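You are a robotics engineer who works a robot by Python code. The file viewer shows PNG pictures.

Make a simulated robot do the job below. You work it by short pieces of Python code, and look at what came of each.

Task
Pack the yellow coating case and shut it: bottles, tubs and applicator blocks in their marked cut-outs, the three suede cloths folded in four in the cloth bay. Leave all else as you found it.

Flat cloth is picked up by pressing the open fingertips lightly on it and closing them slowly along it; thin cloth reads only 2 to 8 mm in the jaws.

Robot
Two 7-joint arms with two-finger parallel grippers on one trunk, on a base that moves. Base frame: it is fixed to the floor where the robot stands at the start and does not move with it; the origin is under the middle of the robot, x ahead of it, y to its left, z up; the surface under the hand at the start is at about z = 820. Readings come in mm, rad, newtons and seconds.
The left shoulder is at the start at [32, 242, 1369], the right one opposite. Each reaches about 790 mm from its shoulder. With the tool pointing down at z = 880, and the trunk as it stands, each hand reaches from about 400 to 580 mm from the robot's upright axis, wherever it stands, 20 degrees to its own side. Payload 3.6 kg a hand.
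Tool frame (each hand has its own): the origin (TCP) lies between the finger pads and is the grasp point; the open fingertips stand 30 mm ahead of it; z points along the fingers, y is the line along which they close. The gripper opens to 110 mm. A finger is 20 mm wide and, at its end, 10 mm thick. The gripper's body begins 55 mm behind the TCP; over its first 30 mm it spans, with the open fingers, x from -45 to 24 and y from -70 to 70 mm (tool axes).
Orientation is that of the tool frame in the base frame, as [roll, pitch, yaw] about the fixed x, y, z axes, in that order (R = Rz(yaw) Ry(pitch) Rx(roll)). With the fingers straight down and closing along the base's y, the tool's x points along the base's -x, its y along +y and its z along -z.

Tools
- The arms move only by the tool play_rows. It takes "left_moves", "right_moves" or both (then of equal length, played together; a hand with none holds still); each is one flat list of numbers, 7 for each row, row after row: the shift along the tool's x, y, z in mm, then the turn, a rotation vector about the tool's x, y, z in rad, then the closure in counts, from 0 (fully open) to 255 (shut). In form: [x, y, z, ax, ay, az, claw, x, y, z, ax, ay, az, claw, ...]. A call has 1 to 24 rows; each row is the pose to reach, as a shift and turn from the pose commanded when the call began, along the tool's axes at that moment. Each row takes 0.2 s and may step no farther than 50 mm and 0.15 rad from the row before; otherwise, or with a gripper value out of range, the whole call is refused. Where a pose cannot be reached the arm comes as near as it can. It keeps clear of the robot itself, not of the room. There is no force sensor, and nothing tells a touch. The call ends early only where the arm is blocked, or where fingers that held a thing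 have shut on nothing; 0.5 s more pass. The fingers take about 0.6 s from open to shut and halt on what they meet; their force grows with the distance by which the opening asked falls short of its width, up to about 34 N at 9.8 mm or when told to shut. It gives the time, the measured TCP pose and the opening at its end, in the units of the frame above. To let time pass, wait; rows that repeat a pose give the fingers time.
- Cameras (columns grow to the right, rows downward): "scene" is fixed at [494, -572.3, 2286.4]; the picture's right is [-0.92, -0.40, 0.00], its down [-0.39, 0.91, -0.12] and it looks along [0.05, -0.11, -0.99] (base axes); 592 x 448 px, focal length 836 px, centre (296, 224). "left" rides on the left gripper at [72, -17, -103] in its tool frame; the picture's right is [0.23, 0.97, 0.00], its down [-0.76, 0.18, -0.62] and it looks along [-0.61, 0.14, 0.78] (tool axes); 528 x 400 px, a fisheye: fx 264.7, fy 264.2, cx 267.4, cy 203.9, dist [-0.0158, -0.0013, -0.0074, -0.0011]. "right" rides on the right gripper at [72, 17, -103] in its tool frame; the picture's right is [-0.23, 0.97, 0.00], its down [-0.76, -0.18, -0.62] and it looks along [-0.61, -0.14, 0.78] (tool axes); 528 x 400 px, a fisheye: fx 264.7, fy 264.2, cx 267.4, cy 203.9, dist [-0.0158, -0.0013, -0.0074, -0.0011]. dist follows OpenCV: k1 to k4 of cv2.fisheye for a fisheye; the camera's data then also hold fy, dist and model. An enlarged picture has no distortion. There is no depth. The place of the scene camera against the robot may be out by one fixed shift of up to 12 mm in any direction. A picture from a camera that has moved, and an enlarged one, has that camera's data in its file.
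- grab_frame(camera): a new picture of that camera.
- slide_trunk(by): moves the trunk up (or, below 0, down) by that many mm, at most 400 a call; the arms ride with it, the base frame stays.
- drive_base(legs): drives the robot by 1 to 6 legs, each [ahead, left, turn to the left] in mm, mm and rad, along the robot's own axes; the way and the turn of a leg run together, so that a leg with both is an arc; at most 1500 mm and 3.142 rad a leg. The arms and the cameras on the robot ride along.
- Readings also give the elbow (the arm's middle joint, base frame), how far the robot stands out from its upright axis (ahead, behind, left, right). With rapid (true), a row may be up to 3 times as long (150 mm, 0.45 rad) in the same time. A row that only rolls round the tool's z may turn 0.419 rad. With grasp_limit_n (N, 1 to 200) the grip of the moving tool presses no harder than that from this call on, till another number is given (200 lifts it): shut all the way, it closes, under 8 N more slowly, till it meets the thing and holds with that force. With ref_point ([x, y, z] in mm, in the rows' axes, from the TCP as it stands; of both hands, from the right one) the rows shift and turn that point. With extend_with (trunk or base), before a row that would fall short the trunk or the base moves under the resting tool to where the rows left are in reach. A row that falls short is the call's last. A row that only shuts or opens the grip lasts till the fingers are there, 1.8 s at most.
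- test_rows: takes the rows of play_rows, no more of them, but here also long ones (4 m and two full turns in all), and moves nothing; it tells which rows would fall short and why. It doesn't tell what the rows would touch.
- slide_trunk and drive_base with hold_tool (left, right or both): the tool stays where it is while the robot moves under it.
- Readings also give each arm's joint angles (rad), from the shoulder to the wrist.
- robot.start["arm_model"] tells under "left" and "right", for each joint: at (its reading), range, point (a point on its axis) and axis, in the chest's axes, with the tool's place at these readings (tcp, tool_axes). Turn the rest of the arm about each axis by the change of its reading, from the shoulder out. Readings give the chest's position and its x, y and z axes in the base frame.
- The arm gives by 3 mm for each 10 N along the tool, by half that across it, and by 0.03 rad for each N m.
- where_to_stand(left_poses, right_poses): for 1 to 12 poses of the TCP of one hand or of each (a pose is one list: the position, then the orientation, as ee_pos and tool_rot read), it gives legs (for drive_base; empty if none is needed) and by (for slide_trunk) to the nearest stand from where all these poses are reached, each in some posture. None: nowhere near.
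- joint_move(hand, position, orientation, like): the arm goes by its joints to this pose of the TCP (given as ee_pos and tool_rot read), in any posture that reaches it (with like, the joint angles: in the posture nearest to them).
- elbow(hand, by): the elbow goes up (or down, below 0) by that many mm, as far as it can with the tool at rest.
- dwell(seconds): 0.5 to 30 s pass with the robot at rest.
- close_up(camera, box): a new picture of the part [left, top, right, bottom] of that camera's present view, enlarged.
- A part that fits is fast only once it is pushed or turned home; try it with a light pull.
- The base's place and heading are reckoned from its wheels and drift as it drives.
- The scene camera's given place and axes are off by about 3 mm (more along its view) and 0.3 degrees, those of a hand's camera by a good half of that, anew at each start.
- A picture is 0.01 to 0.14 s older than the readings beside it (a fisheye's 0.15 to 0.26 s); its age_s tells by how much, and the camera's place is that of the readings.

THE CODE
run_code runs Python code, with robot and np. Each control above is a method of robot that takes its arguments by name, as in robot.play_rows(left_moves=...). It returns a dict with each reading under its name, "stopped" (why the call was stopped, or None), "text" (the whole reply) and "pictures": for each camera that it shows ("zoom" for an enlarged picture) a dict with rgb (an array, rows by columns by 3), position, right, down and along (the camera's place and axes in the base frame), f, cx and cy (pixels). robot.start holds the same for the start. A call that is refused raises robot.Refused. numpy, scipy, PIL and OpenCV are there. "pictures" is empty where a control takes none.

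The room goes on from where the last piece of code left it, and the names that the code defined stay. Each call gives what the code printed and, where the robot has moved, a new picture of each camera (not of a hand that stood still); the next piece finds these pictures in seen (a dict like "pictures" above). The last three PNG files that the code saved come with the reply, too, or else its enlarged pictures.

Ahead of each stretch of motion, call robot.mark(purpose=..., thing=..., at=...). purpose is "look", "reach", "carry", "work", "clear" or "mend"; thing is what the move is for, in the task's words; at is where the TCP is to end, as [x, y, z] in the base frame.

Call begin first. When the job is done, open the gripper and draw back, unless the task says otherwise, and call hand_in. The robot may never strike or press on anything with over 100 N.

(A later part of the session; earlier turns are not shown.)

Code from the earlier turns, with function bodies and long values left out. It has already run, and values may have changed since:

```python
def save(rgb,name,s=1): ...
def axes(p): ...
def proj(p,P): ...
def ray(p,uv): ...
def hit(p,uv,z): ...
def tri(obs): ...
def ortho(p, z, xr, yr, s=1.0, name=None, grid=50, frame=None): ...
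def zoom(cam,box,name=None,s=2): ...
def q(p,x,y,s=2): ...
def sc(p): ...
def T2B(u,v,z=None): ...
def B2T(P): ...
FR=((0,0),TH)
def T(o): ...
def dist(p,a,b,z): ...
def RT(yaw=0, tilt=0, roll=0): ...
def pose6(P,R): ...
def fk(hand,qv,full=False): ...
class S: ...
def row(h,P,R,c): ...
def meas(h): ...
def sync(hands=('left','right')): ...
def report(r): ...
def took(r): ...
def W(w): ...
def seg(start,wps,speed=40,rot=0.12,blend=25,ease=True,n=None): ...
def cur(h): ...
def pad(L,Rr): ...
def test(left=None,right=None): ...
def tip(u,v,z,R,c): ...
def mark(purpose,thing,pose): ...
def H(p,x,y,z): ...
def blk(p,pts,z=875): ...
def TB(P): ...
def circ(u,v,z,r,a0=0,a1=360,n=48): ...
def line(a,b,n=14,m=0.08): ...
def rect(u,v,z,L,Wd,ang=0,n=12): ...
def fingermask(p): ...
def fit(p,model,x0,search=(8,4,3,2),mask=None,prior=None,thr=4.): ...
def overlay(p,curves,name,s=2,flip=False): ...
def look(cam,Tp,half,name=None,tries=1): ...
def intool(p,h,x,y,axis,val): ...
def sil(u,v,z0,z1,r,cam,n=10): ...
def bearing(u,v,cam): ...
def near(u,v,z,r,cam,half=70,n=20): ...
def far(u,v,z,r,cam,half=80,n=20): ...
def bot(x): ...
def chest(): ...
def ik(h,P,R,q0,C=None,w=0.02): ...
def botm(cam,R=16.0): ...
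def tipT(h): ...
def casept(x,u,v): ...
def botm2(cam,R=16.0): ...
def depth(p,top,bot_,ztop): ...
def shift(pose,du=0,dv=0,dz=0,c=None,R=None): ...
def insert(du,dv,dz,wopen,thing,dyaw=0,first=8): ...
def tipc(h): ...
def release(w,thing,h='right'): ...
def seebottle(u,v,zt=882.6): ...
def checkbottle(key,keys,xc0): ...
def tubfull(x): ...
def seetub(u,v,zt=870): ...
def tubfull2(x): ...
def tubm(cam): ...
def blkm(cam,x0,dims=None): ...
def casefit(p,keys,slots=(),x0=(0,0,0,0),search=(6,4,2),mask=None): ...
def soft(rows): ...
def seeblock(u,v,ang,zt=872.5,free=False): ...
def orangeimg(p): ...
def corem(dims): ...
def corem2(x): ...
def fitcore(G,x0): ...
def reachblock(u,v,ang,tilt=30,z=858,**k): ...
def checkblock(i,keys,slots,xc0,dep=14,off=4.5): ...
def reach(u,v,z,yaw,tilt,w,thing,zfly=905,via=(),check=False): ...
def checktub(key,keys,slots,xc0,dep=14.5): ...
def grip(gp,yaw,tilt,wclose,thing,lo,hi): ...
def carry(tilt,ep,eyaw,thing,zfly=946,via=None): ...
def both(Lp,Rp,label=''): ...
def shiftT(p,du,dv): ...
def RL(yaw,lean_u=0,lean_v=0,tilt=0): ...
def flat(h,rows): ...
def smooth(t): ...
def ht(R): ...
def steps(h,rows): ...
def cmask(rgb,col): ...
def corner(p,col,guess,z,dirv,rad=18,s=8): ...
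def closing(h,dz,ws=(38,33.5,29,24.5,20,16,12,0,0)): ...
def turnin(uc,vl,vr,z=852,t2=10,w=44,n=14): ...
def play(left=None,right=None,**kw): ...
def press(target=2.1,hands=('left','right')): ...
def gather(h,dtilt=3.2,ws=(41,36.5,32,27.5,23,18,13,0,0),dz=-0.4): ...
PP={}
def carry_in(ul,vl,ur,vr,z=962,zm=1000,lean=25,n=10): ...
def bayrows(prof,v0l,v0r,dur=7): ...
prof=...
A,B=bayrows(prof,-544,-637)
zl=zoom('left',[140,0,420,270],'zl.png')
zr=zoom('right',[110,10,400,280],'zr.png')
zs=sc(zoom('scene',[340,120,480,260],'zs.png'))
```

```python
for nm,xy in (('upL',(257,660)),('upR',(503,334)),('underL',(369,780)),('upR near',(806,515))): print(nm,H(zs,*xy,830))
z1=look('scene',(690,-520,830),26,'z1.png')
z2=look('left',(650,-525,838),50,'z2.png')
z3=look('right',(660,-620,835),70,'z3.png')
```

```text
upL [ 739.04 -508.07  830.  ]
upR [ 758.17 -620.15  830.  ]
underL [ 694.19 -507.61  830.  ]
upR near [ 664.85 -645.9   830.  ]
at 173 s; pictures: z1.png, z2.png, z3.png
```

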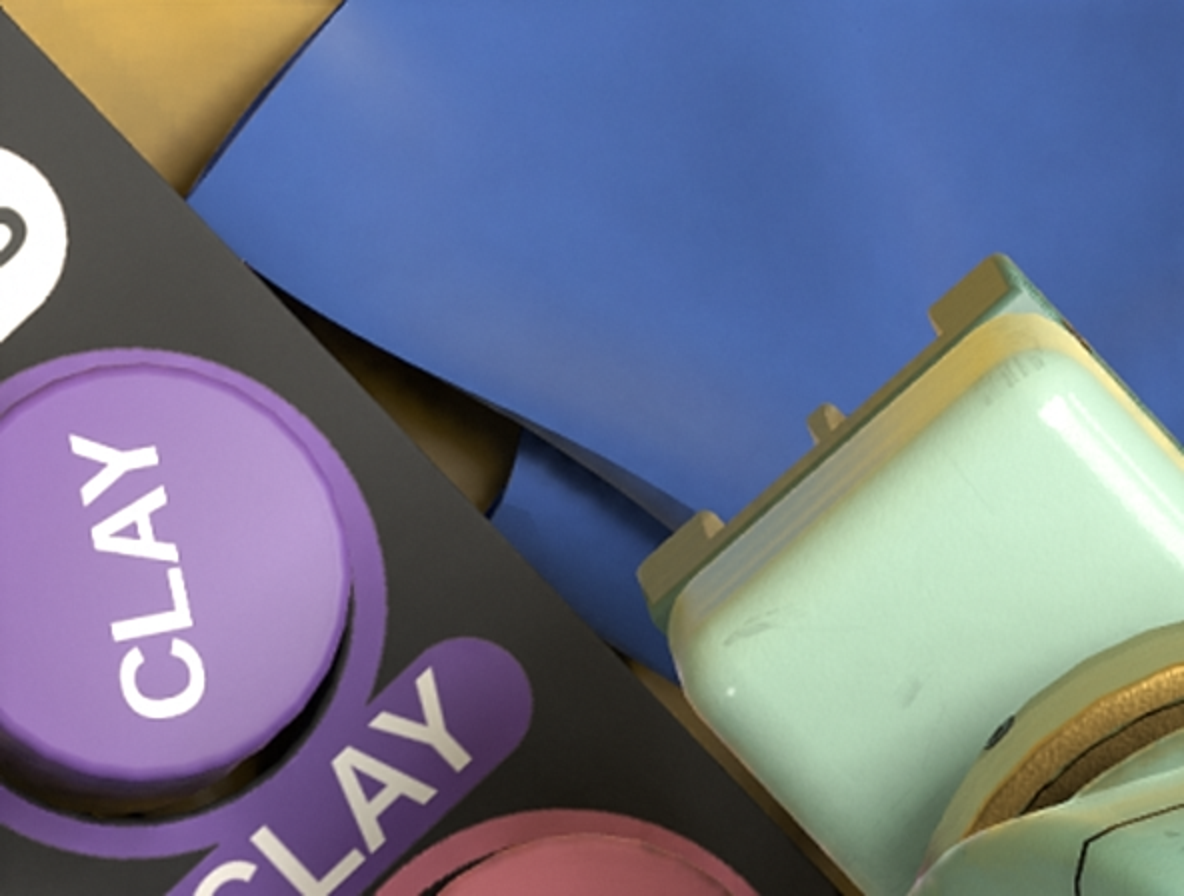

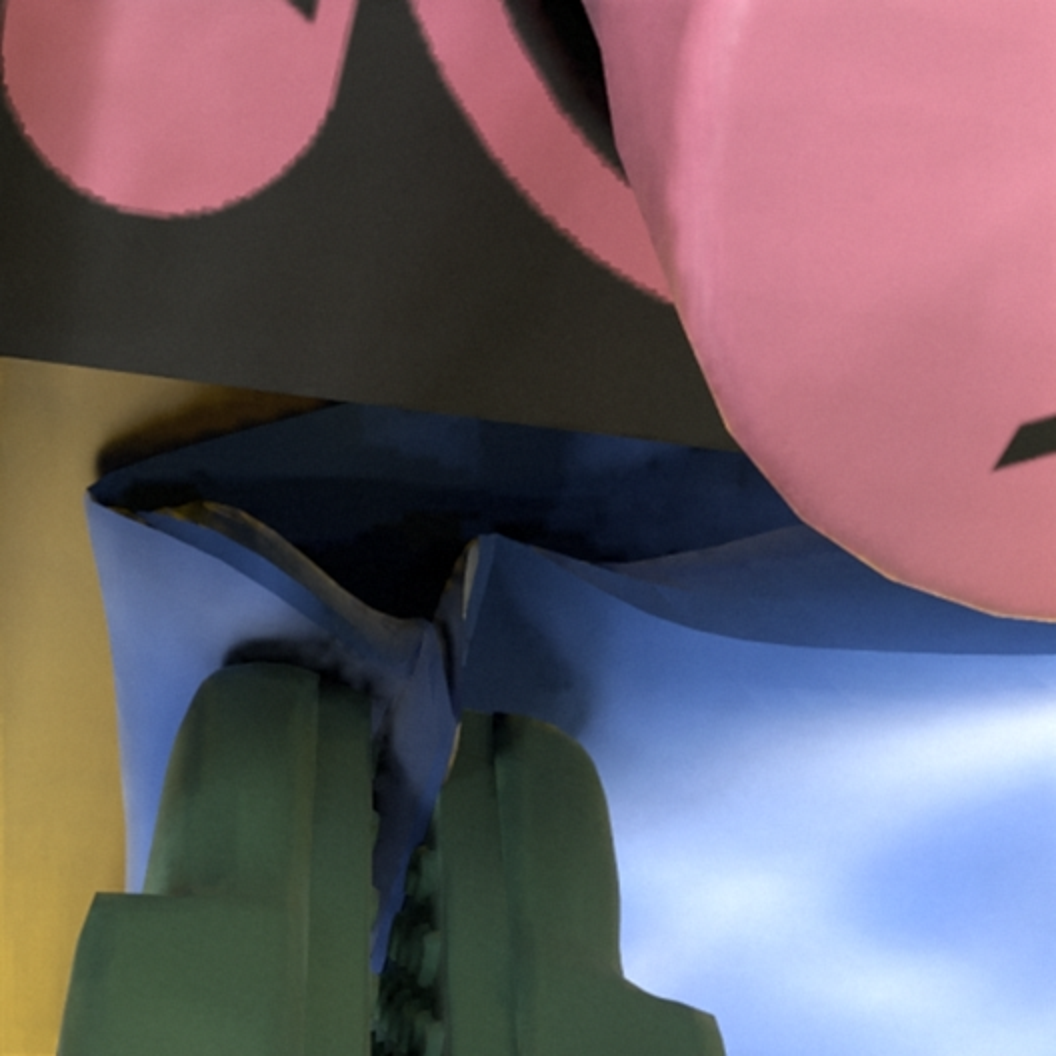

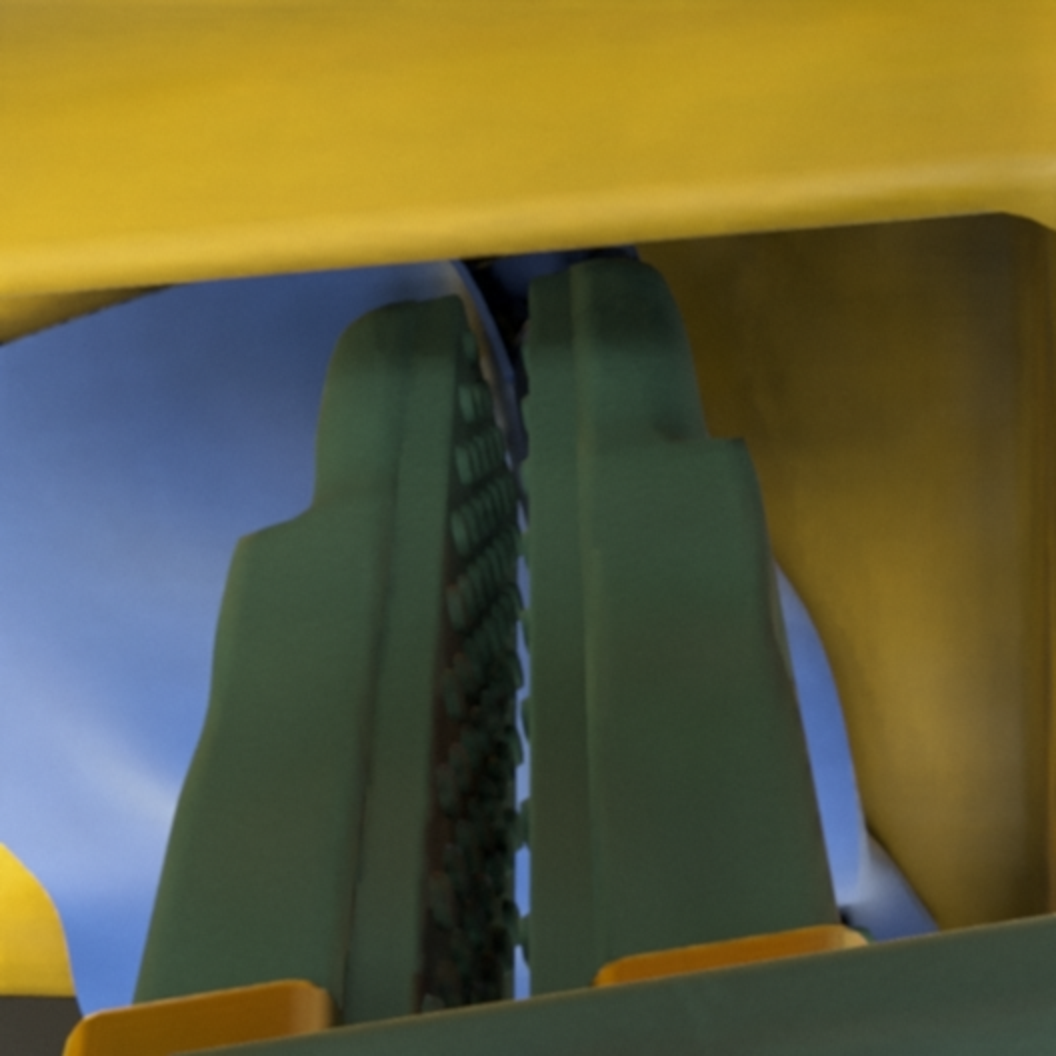

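```python
up=[(648,-4,846,11,255),(646,-6,868,9,255),(644,-8,897,7,255),(642,-10,926,5,255),(640,-11,947,4,255),(640,-11,953,4,255),(640,-11,954,4,255)]
lay=[(643,-11,947,4,255),(654,-11,932,3,255),(670,-11,914,2,255),(690,-11,895,1,255),(711,-10,877,0,255),(730,-10,861,0,255),(745,-9,849,0,255),(755,-9,841,0,255),(758,-9,838,0,255)]
A,B=bayrows(up+lay,-544,-637); test(A,B)
for ln in (-10,-20):
    A,B=bayrows(up+lay[:5]+[(740,-9,850,ln/2,255),(755,-9,838,ln,255)],-544,-637); test(A,B)
# lid geometry from the pictures so far
print('lid right top corner',T([q(PP['left'],975,668),q(sc(PP['scene']),779,125)]),T([q(PP['left'],889,444),q(sc(PP['scene']),783,233)]))
```

```text
test 16 rows: left hand would fall short: row 15, 16 (row 15: the arm is stretched; short by 13.0 mm and 0.0 rad; the last pose is in reach with the trunk moved by -150.0 mm; with extend_with the robot looks for a place from which the rows are in reach)
right hand would fall short: row 14, 15, 16 (row 14: the arm is stretched; short by 8.0 mm and 0.0 rad; the last pose is in reach with the trunk moved by -50.0 mm; with extend_with the robot looks for a place from which the rows are in reach)
test 14 rows: left hand would fall short: row 13, 14 (row 13: the arm is stretched; short by 11.0 mm and 0.017 rad; the last pose is in reach with the trunk moved by -150.0 mm; with extend_with the robot looks for a place from which the rows are in reach)
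right hand would fall short: row 13, 14 (row 13: the arm is stretched; short by 17.0 mm and 0.035 rad; the last pose is in reach with the trunk moved by -150.0 mm; with extend_with the robot looks for a place from which the rows are in reach)
test 14 rows: left hand would fall short: row 13, 14 (row 13: the arm is stretched; short by 21.0 mm and 0.087 rad; no clear posture reaches the last pose from here; it does with the base 100.0 mm ahead and 0.0 to the left and the trunk moved by -150.0; with extend_with the robot looks for a place from which the rows are in reach)
right hand would fall short: row 13, 14 (row 13: the arm is stretched; short by 26.0 mm and 0.105 rad; no clear posture reaches the last pose from here; it does with the base 100.0 mm ahead and 0.0 to the left and the trunk moved by -150.0; with extend_with the robot looks for a place from which the rows are in reach)
lid right top corner (array([ 872.83, -676.19, 1075.86]), array([0.1, 0.1])) (array([ 831.46, -674.83,  872.09]), array([1.8, 1.8]))
at 173 s; pictures: scene
```

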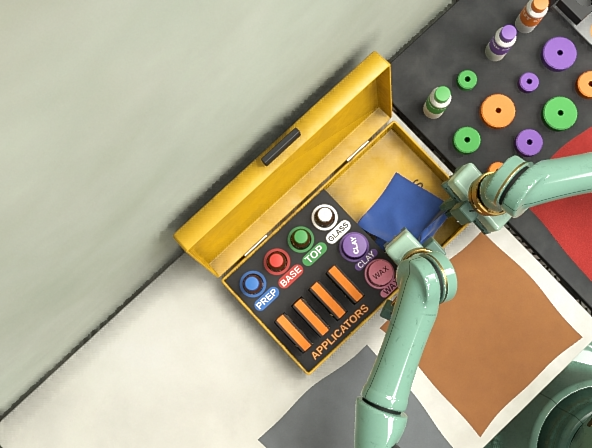

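```python
up=[(648,-4,846,11,255),(646,-6,868,9,255),(644,-8,897,6,255),(642,-10,926,3,255),(640,-11,947,1,255),(640,-11,953,0,255),(640,-11,954,0,255)]
lay=[(643,-11,947,0,255),(654,-11,932,0,255),(670,-11,914,0,255),(690,-11,895,0,255),(711,-10,877,1,255),(730,-10,861,4,255),(745,-9,849,6,255),(755,-9,841,7.5,255),(758,-9,838,8,255)]
A,B=bayrows(up+lay,-544,-637)
if test(A,B):
    mark('mend','blue cloth',B[-1]); A,B=bayrows(up,-544,-637); r=play(A,B)
    zl=zoom('left',[140,0,420,270],'zl.png'); zr=zoom('right',[110,10,400,280],'zr.png'); zs=sc(zoom('scene',[340,120,480,260],'zs.png'))
```

```text
test 16 rows: every row is in reach
t 174.6 stopped: None
  left T [ 640.58 -548.35  982.9 ] tip [ 640.57 -555.16  953.68] w 2.5 elbow [ 469.76 -280.88 1100.1 ] q [1.75, 0.31, -1.28, 1.35, -2.22, 1.99, 1.96]
  right T [ 647.22 -654.4   983.2 ] tip [ 647.28 -647.65  953.97] w 3.8 elbow [ 461.12 -907.28 1094.1 ] q [1.72, 0.33, -1.24, 1.32, 2.24, -2.04, 0.09]
    left err T [ 0.58 -0.1  -0.33] rot deg T [-0.12  0.03  0.01]
    right err T [ 0.22  0.35 -0.03] rot deg T [ 0.01 -0.09 -0.14]
at 175 s; pictures: scene, right, left, zl.png, zr.png, zs.png
```

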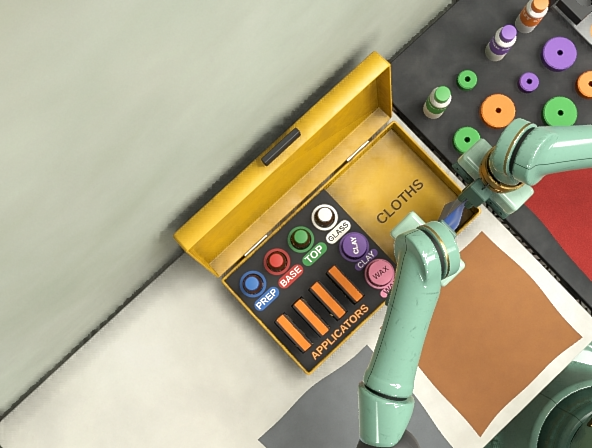

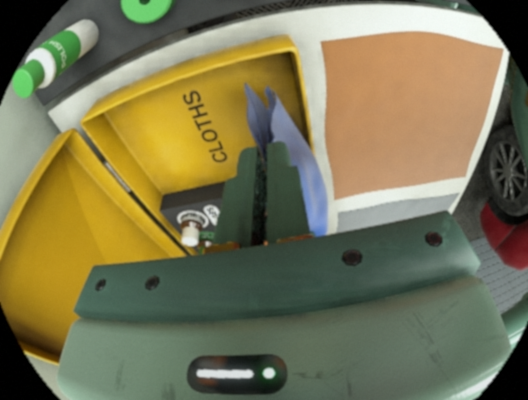

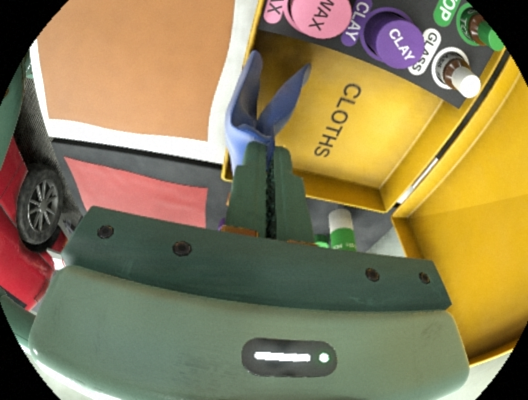

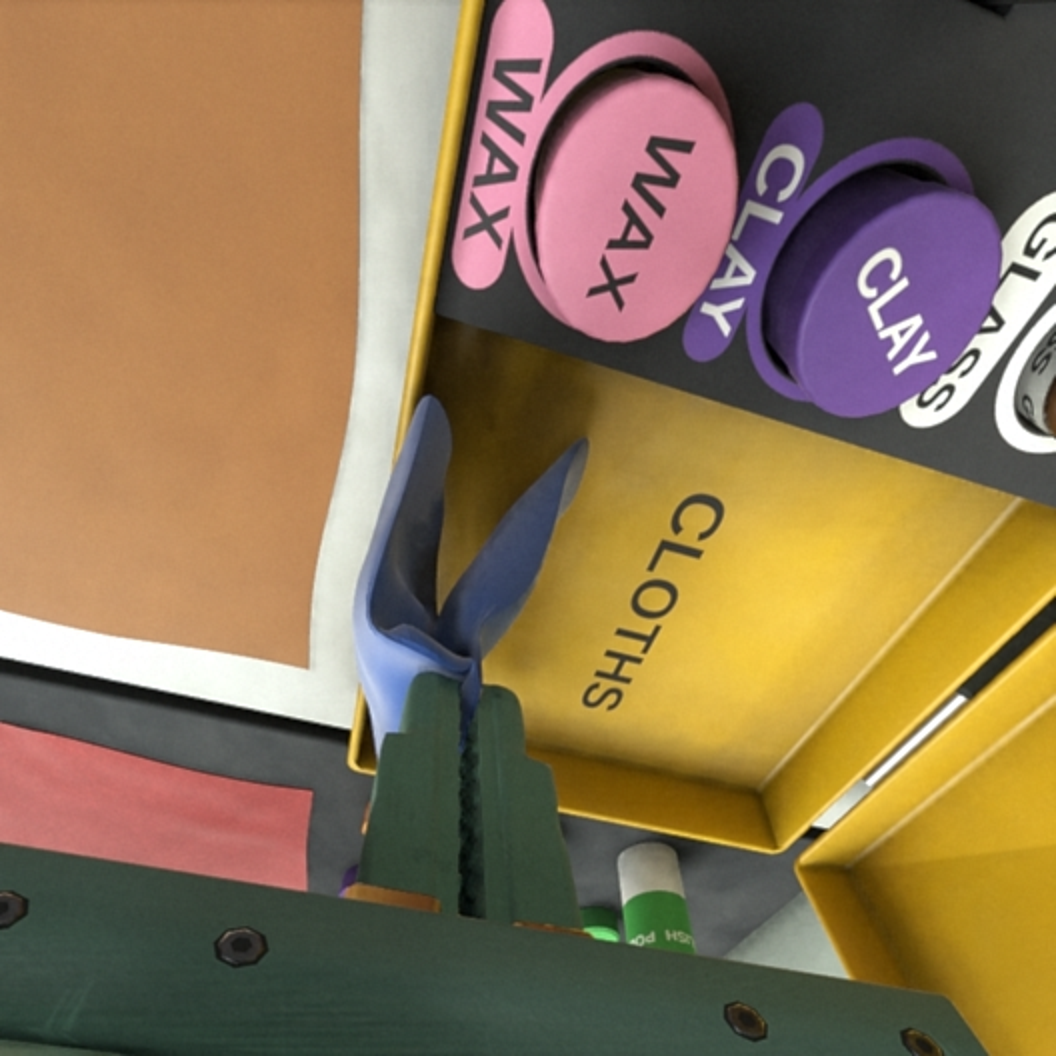

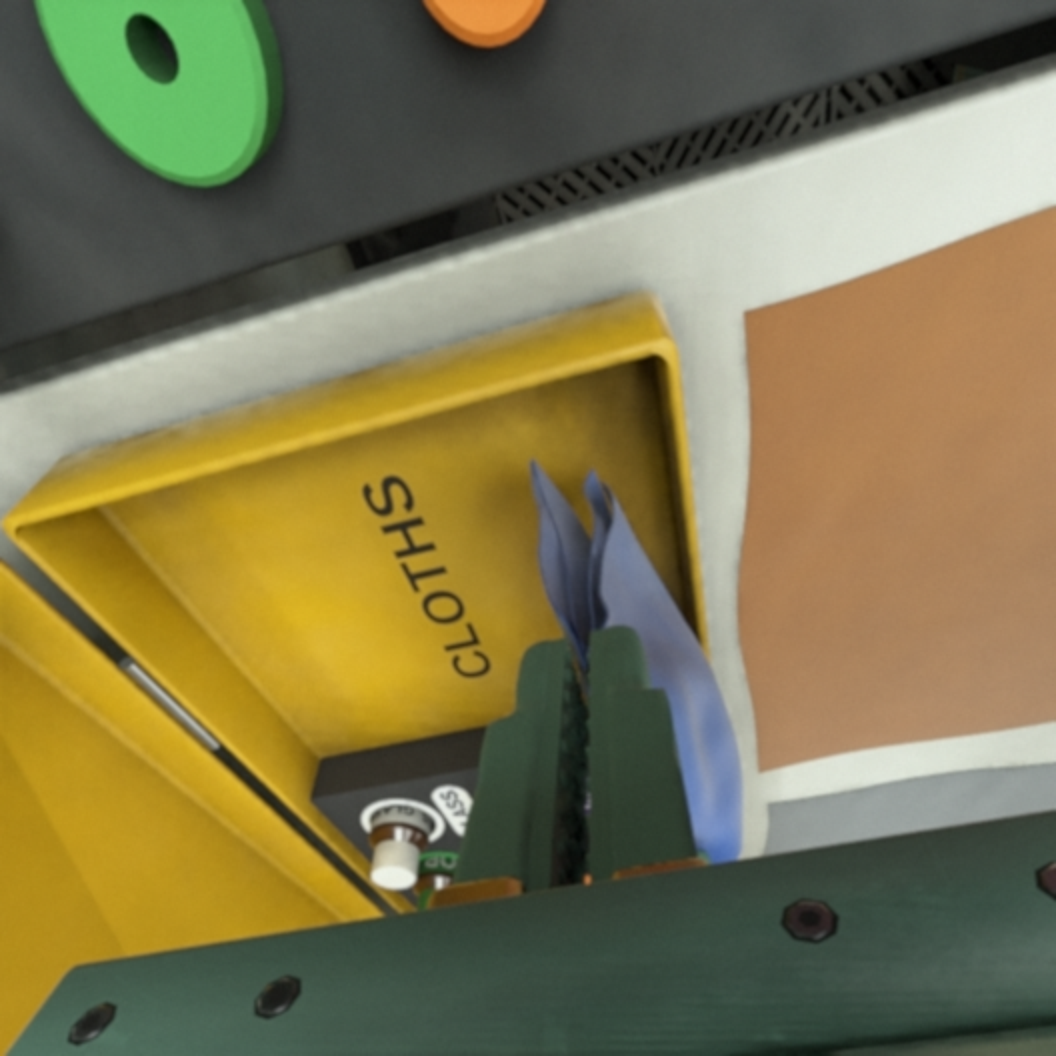

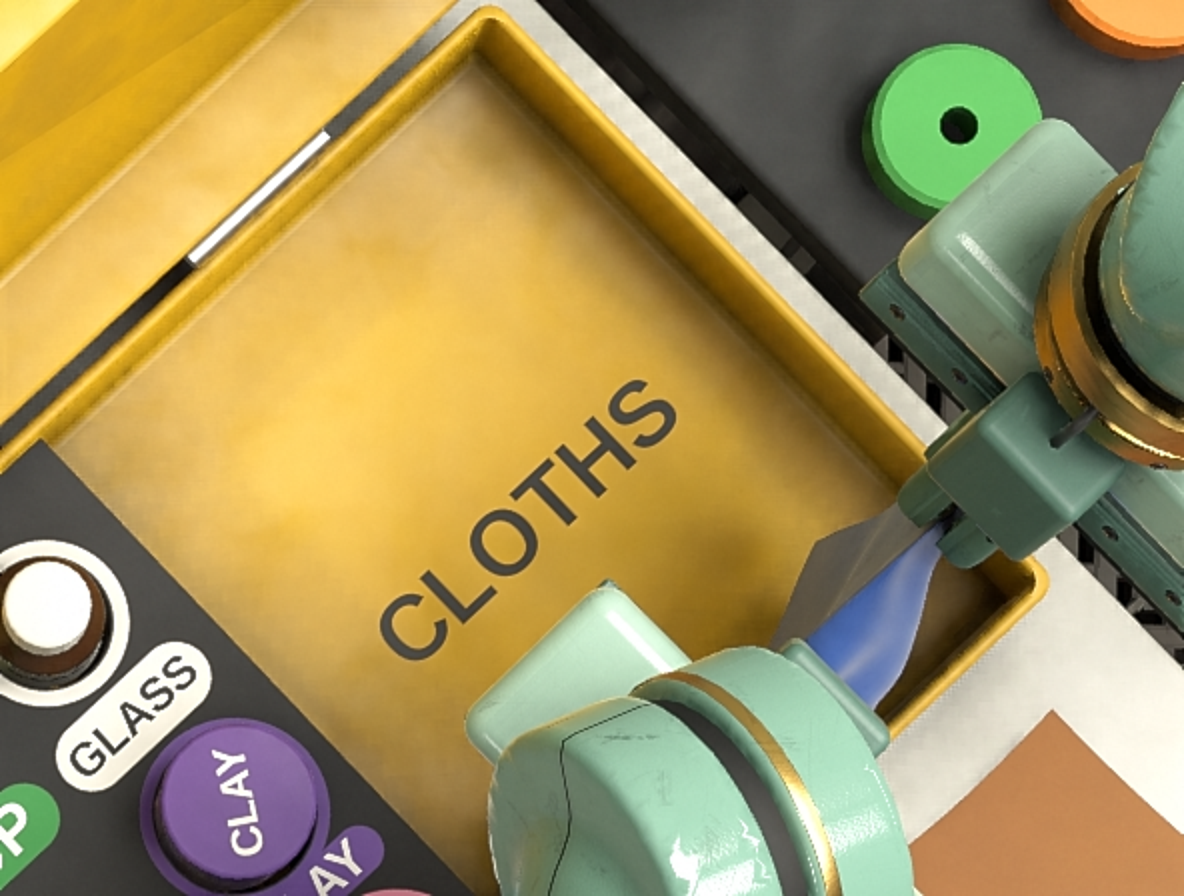

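```python
lay=[(642,-11,948,0,255),(650,-11,933,0,255),(665,-11,915,0,255),(686,-11,896,0,255),(708,-10,878,1,255),(728,-10,862,4,255),(743,-9,851,6,255),(751,-9,845,7,255),(752,-9,844,7,255)]
A,B=bayrows(lay,-544,-637); r=play(A,B)
zl=zoom('left',[110,0,400,270],'zl.png'); zr=zoom('right',[150,10,440,280],'zr.png'); zs=sc(zoom('scene',[340,120,480,260],'zs.png'))
```

```text
t 178.4 stopped: None
  left T [ 748.68 -546.16  872.9 ] tip [ 752.22 -552.89  843.88] w 2.5 elbow [ 473.3  -361.23 1059.9 ] q [1.62, 0.05, -1.31, 0.68, -2.25, 1.63, 1.67]
  right T [ 755.9  -653.05  874.2 ] tip [ 759.54 -646.26  845.21] w 3.8 elbow [ 466.13 -811.21 1057.  ] q [1.6, 0.02, -1.16, 0.58, 1.77, -1.68, -0.58]
    left err T [ 0.24  0.09 -0.11] rot deg T [ 0.07 -0.02 -0.2 ]
    right err T [ 0.46 -0.3   1.19] rot deg T [ 0.11 -0.12 -0.15]
at 178 s; pictures: scene, right, left, zl.png, zr.png, zs.png
```

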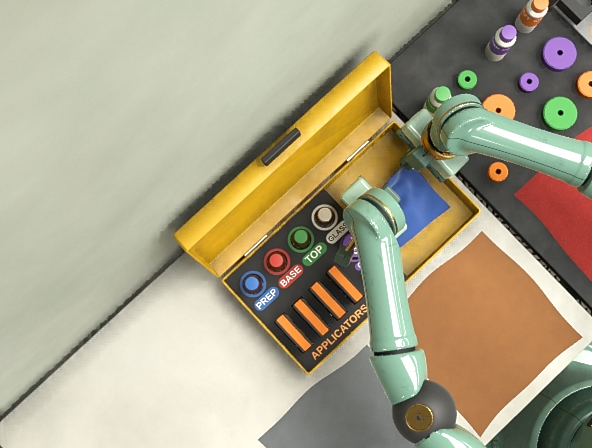

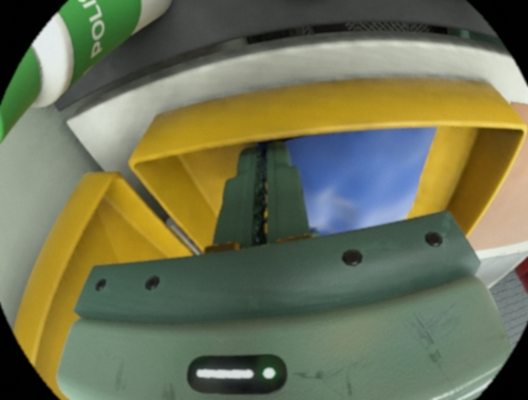

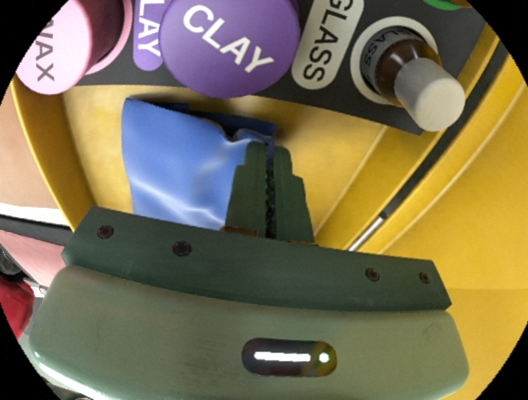

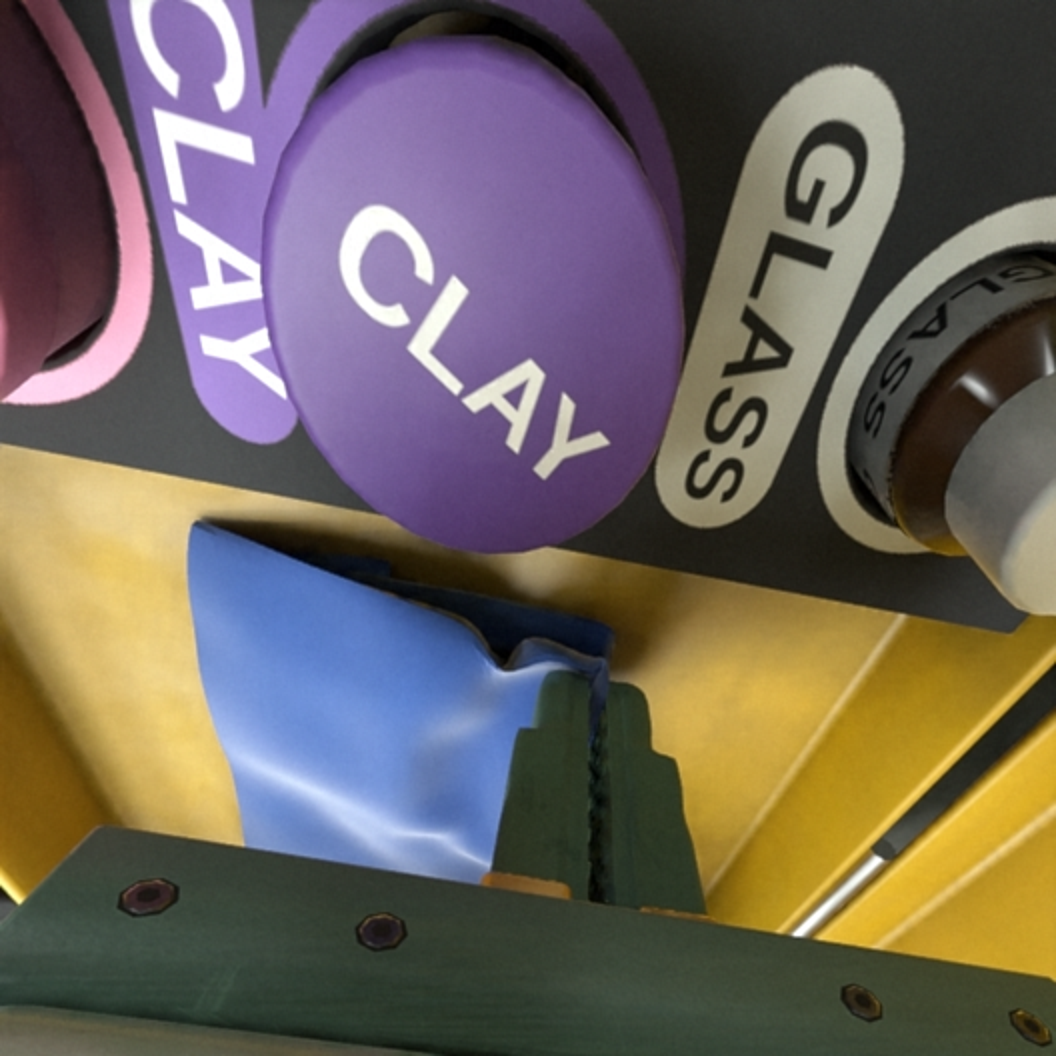

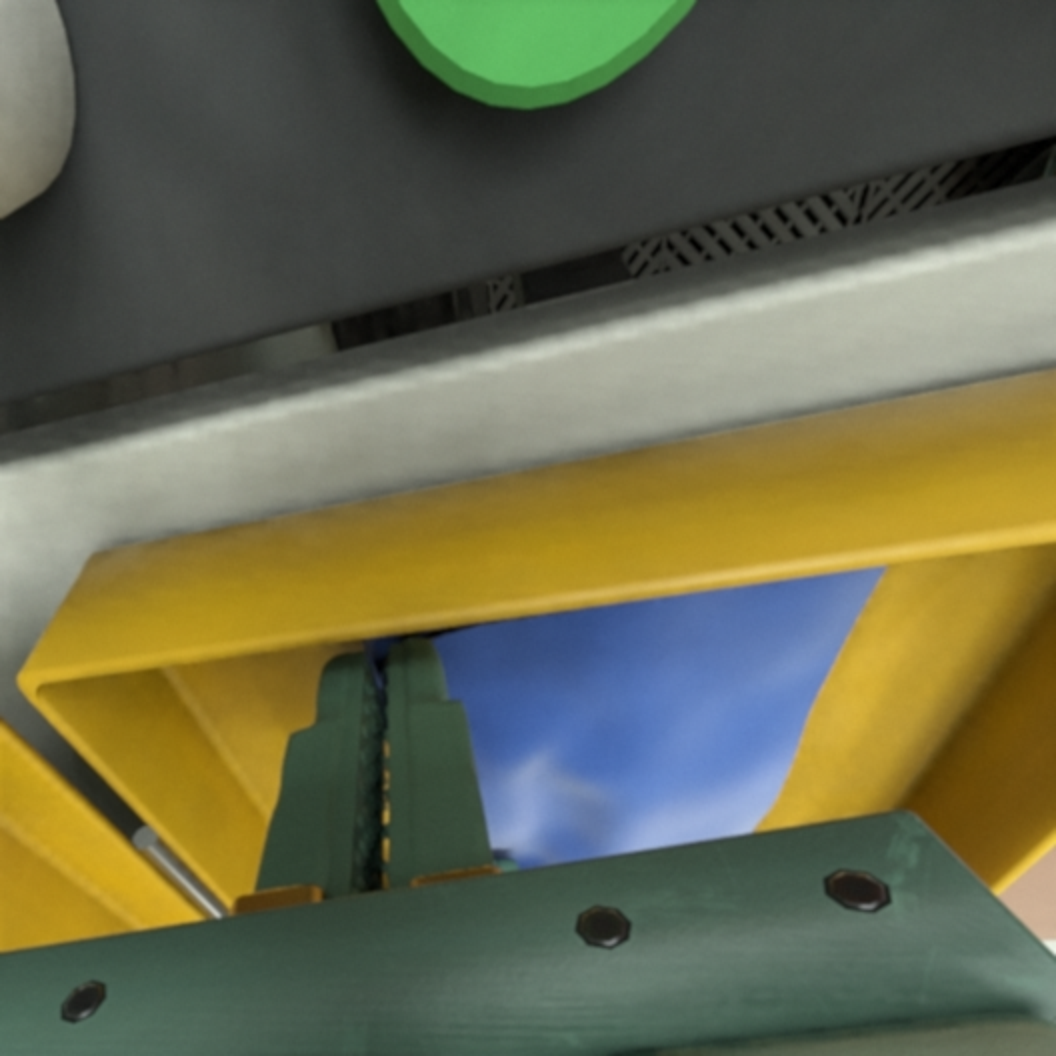

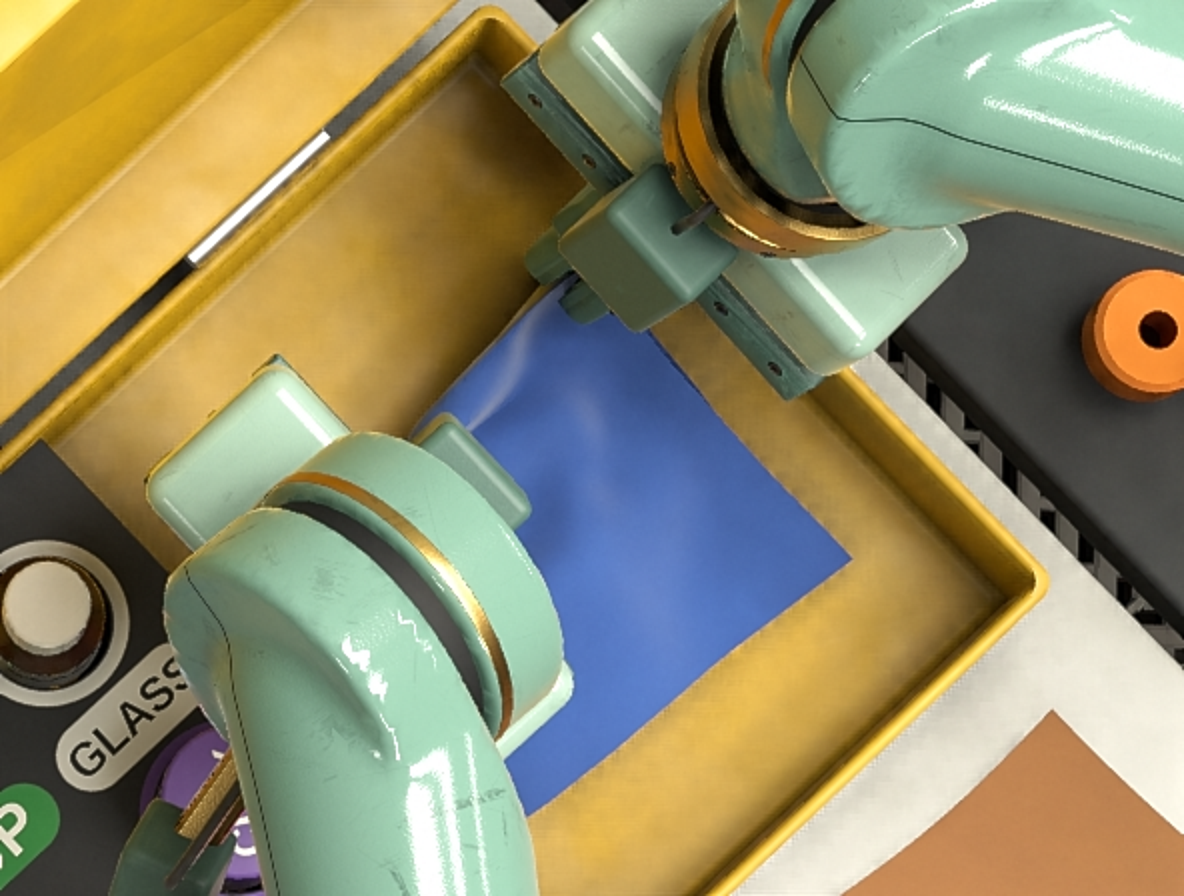

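```python
print('up corner',H(zl,197,522,835),H(zl,197,522,830),'step',H(zl,390,565,828),'under start',H(zl,300,558,828),'fold',H(zl,612,630,828))
print('right corner',H(zs,852,560,830))
z2=look('left',H(zl,340,570,828),40,'z2.png')
z3=look('left',H(zl,540,640,830),40,'z3.png')
```

```text
up corner [ 669.29 -523.62  835.  ] [ 667.15 -526.62  830.  ] step [ 702.91 -530.4   828.  ] under start [ 684.74 -532.13  828.  ] fold [ 754.04 -538.13  828.  ]
right corner [ 647.27 -646.39  830.  ]
at 178 s; pictures: z2.png, z3.png
```

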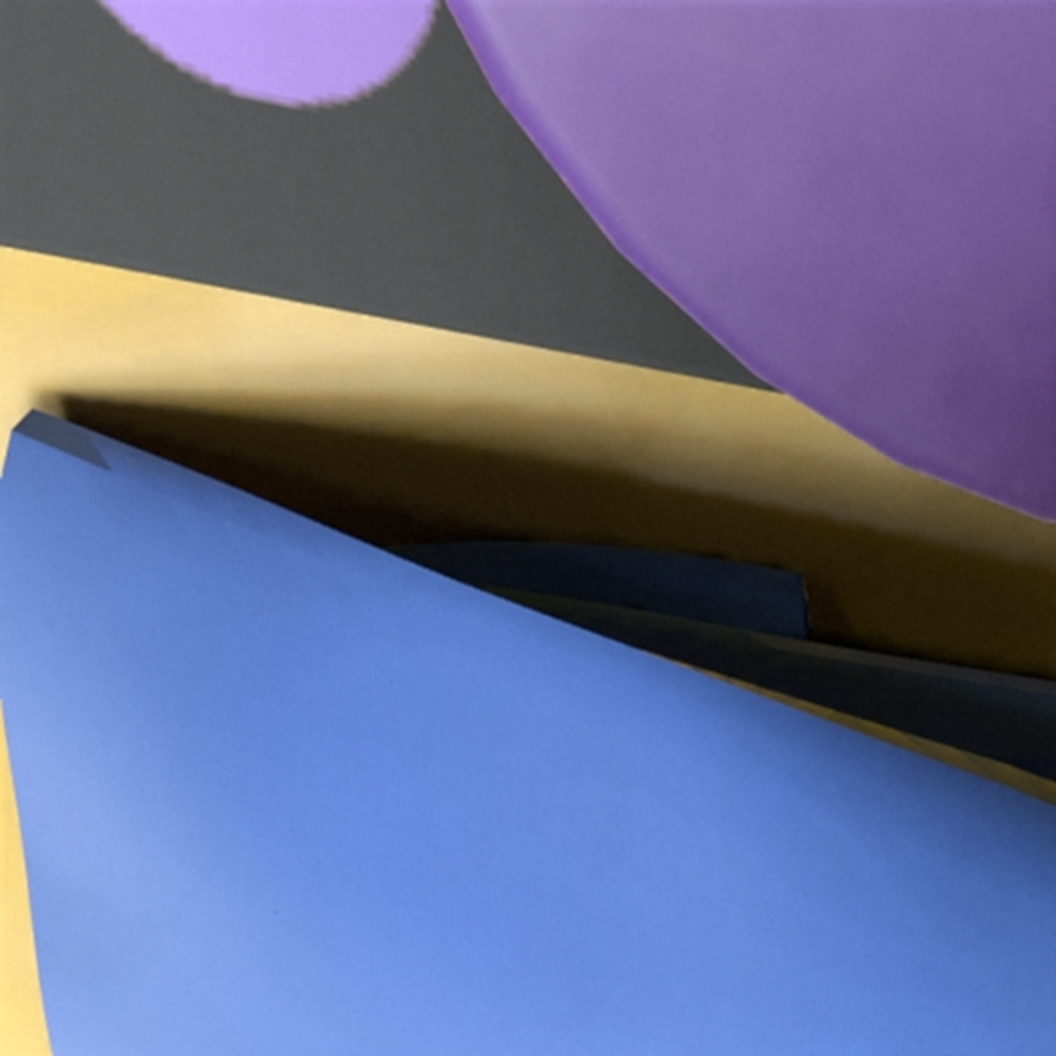

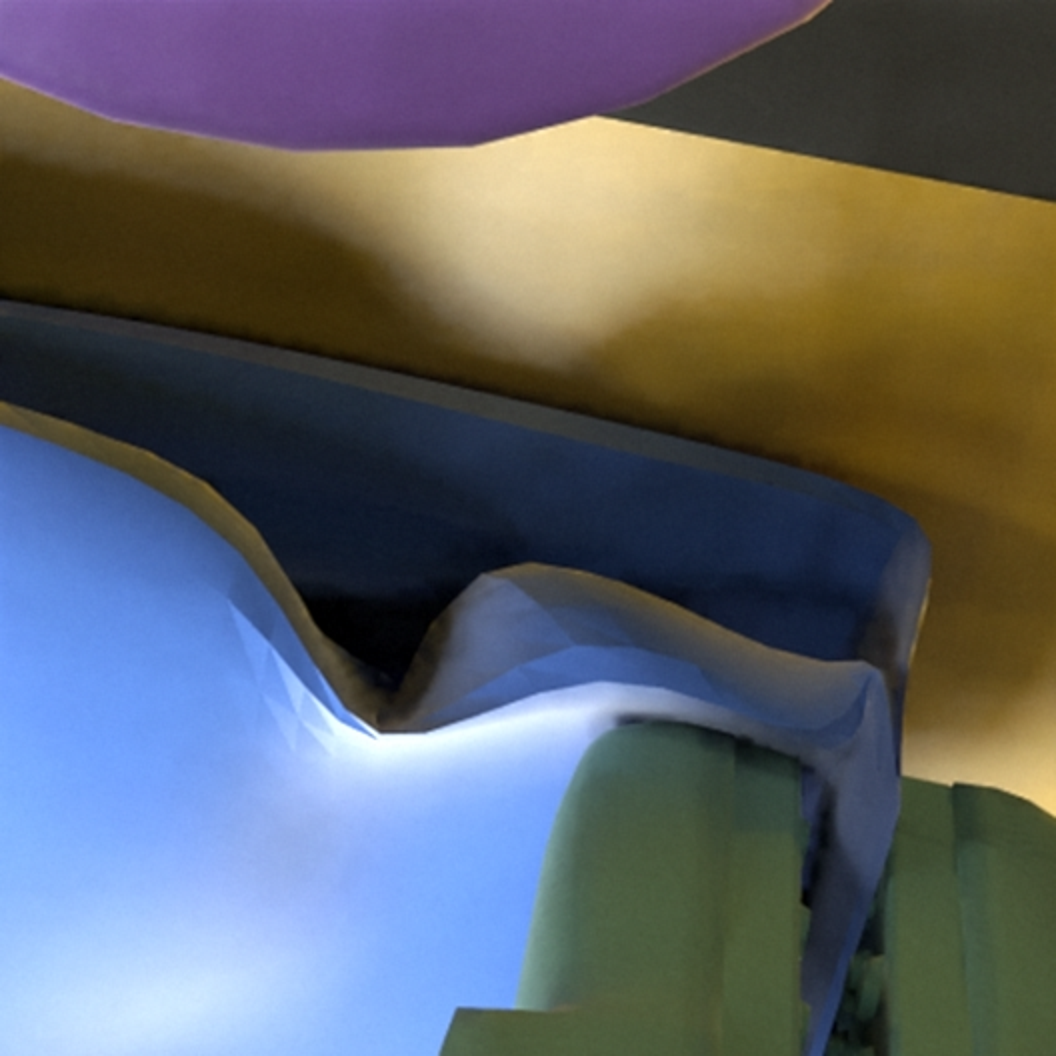

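```python
fin=[(757,-9,853,8.5,255),(765,-9,866,10.5,255),(774,-9,870,13,255),(781,-9,861,15,255),(785,-9,849,16.5,255),(786,-9,842,17,255),(786,-9,841,17,255)]
A,B=bayrows(fin,-544,-637)
if test(A,B):
    r=play(A,B)
    zl=zoom('left',[110,0,400,270],'zl.png'); zr=zoom('right',[150,10,440,280],'zr.png'); zs=sc(zoom('scene',[340,120,480,260],'zs.png'))
```

```text
test 7 rows: every row is in reach
t 180.2 stopped: None
  left T [ 777.38 -546.22  869.2 ] tip [ 786.   -553.    841.28] w 2.5 elbow [ 471.66 -357.47 1050.9 ] q [1.59, 0.07, -1.29, 0.71, -2.31, 1.44, 1.75]
  right T [ 784.79 -653.03  869.8 ] tip [ 793.2  -646.24  841.81] w 3.8 elbow [ 465.47 -812.7  1051.1 ] q [1.58, 0.02, -1.17, 0.59, 1.61, -1.47, -0.69]
    left err T [-0.07  0.03  0.25] rot deg T [-0.08 -0.14  0.07]
    right err T [ 0.33 -0.28  0.85] rot deg T [0.05 0.25 0.09]
at 180 s; pictures: scene, right, left, zl.png, zr.png, zs.png
```

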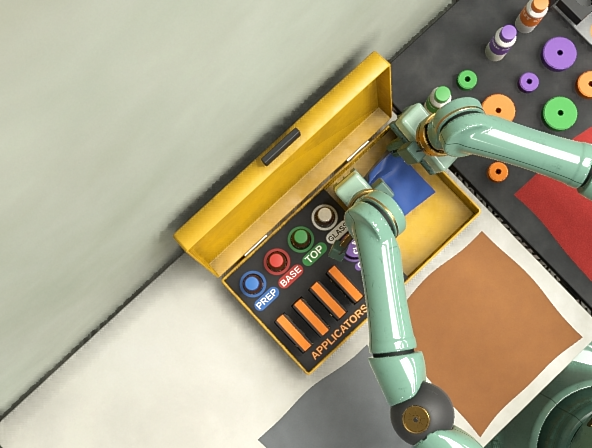

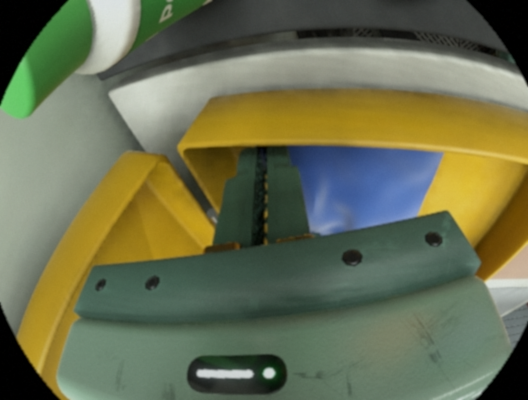

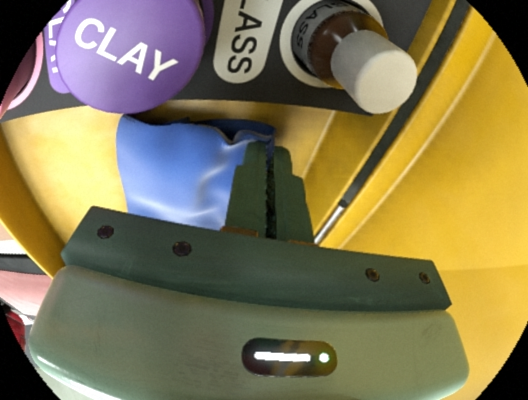

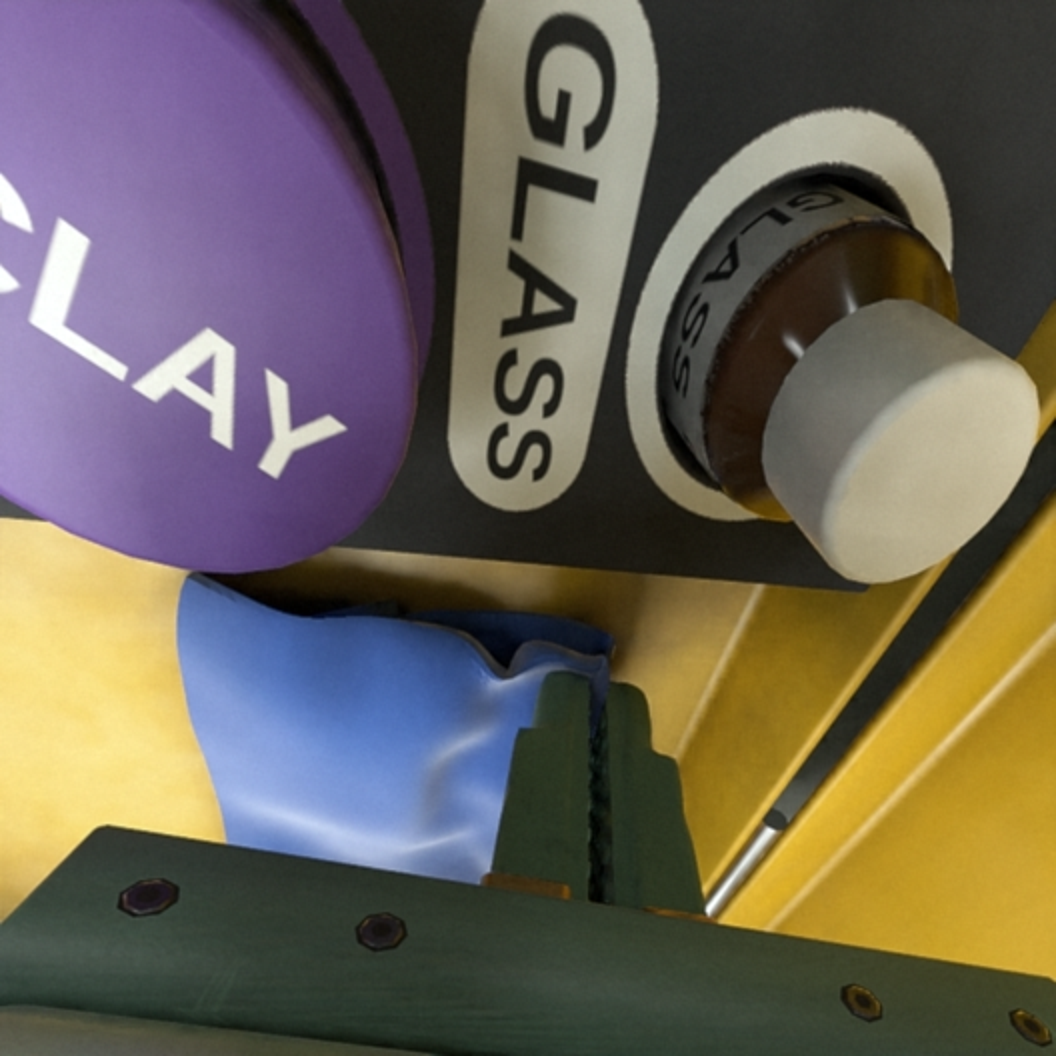

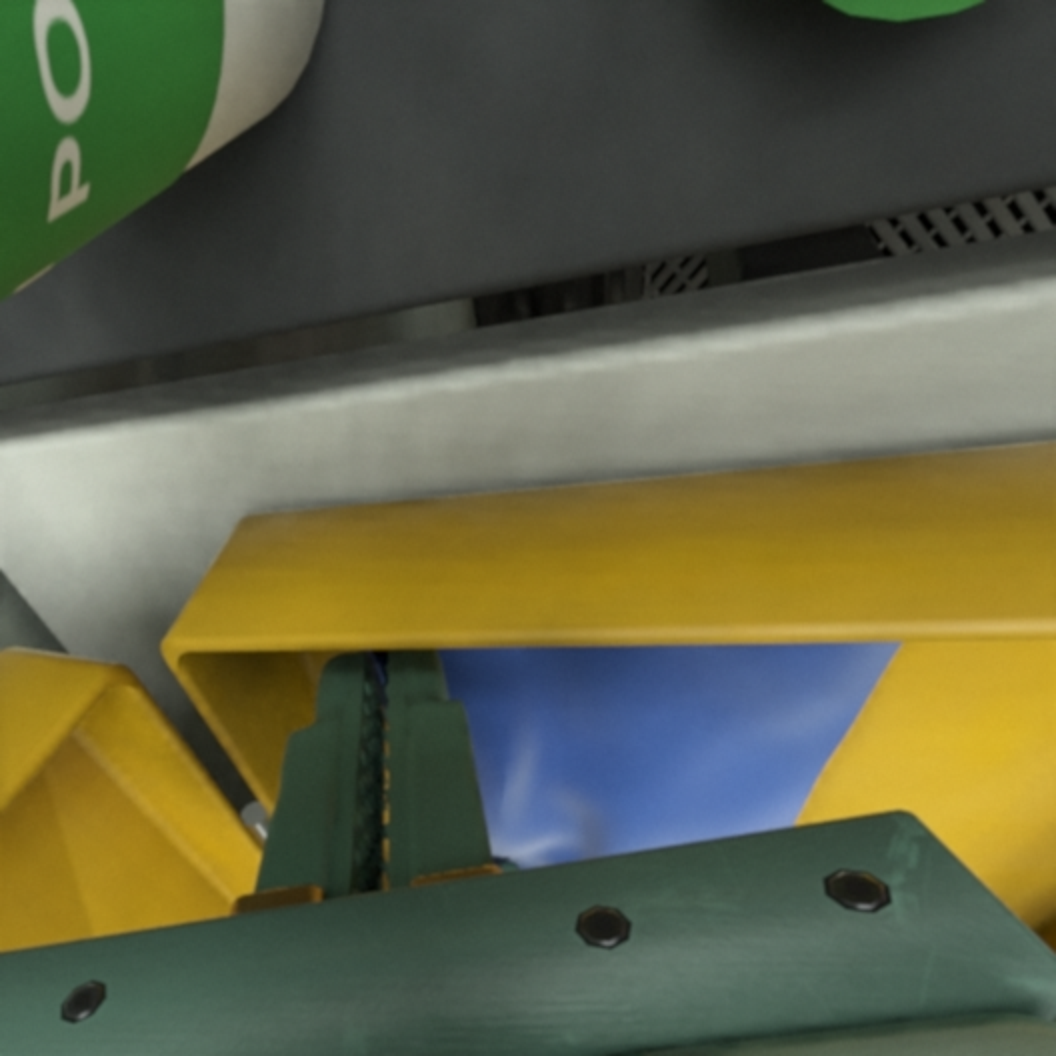

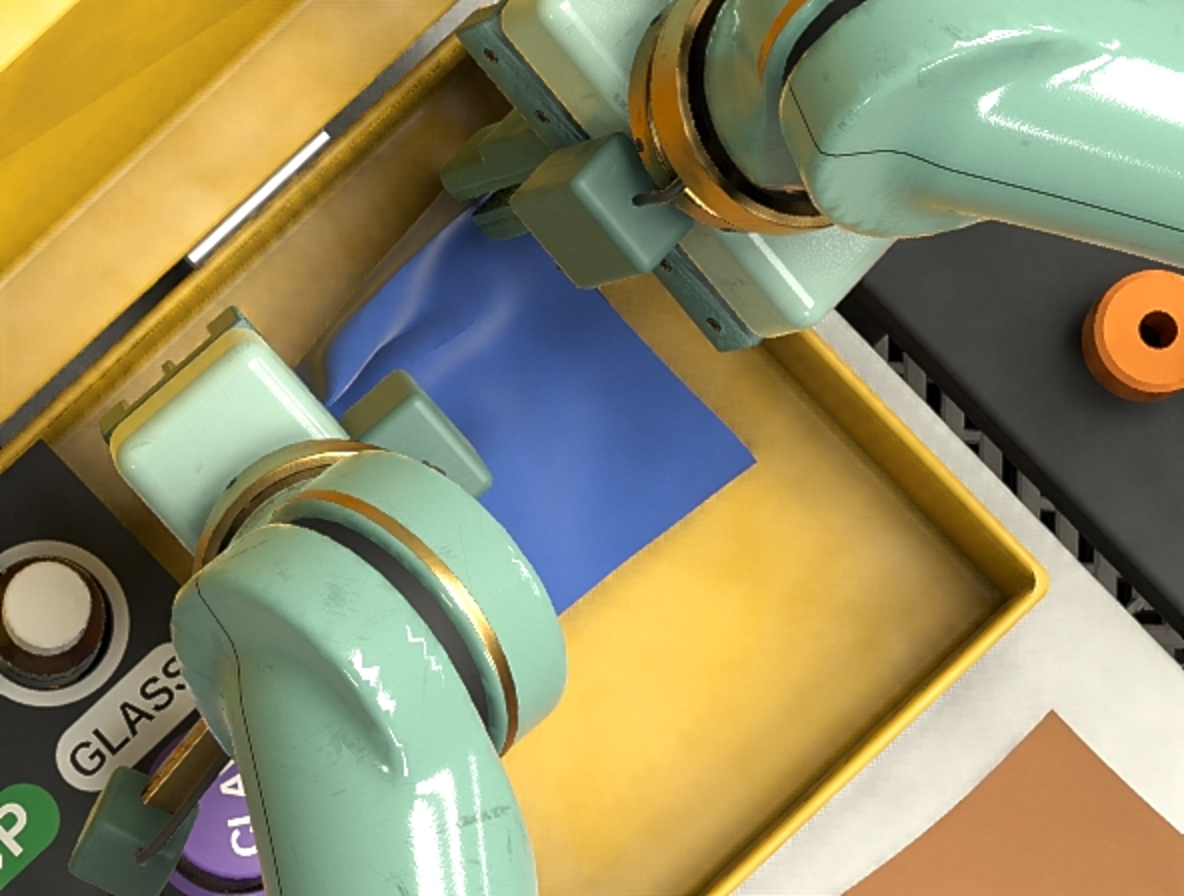

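```python
ps=sc(robot.grab_frame(camera='scene')['pictures']['scene']); pr=robot.grab_frame(camera='right')['pictures']['right']
print('right cam',B2T(pr['position']))
p0=sc(PP['scene'])
print('green cap',T([q(p0,884,188),q(PP['left'],815,508)]), 'base',H(p0,866,222,822))
zo=look('scene',(455,-533,822),115)
ortho(zo,822.5,(300,620),(-700,-380),3,'or.png',50,FR)
```

```text
right cam [ 744.56 -746.85  945.4 ]
green cap (array([ 799.61, -758.5 ,  891.58]), array([0.1, 0.1])) base [ 793.81 -747.23  822.  ]
at 180 s; pictures: or.png
```

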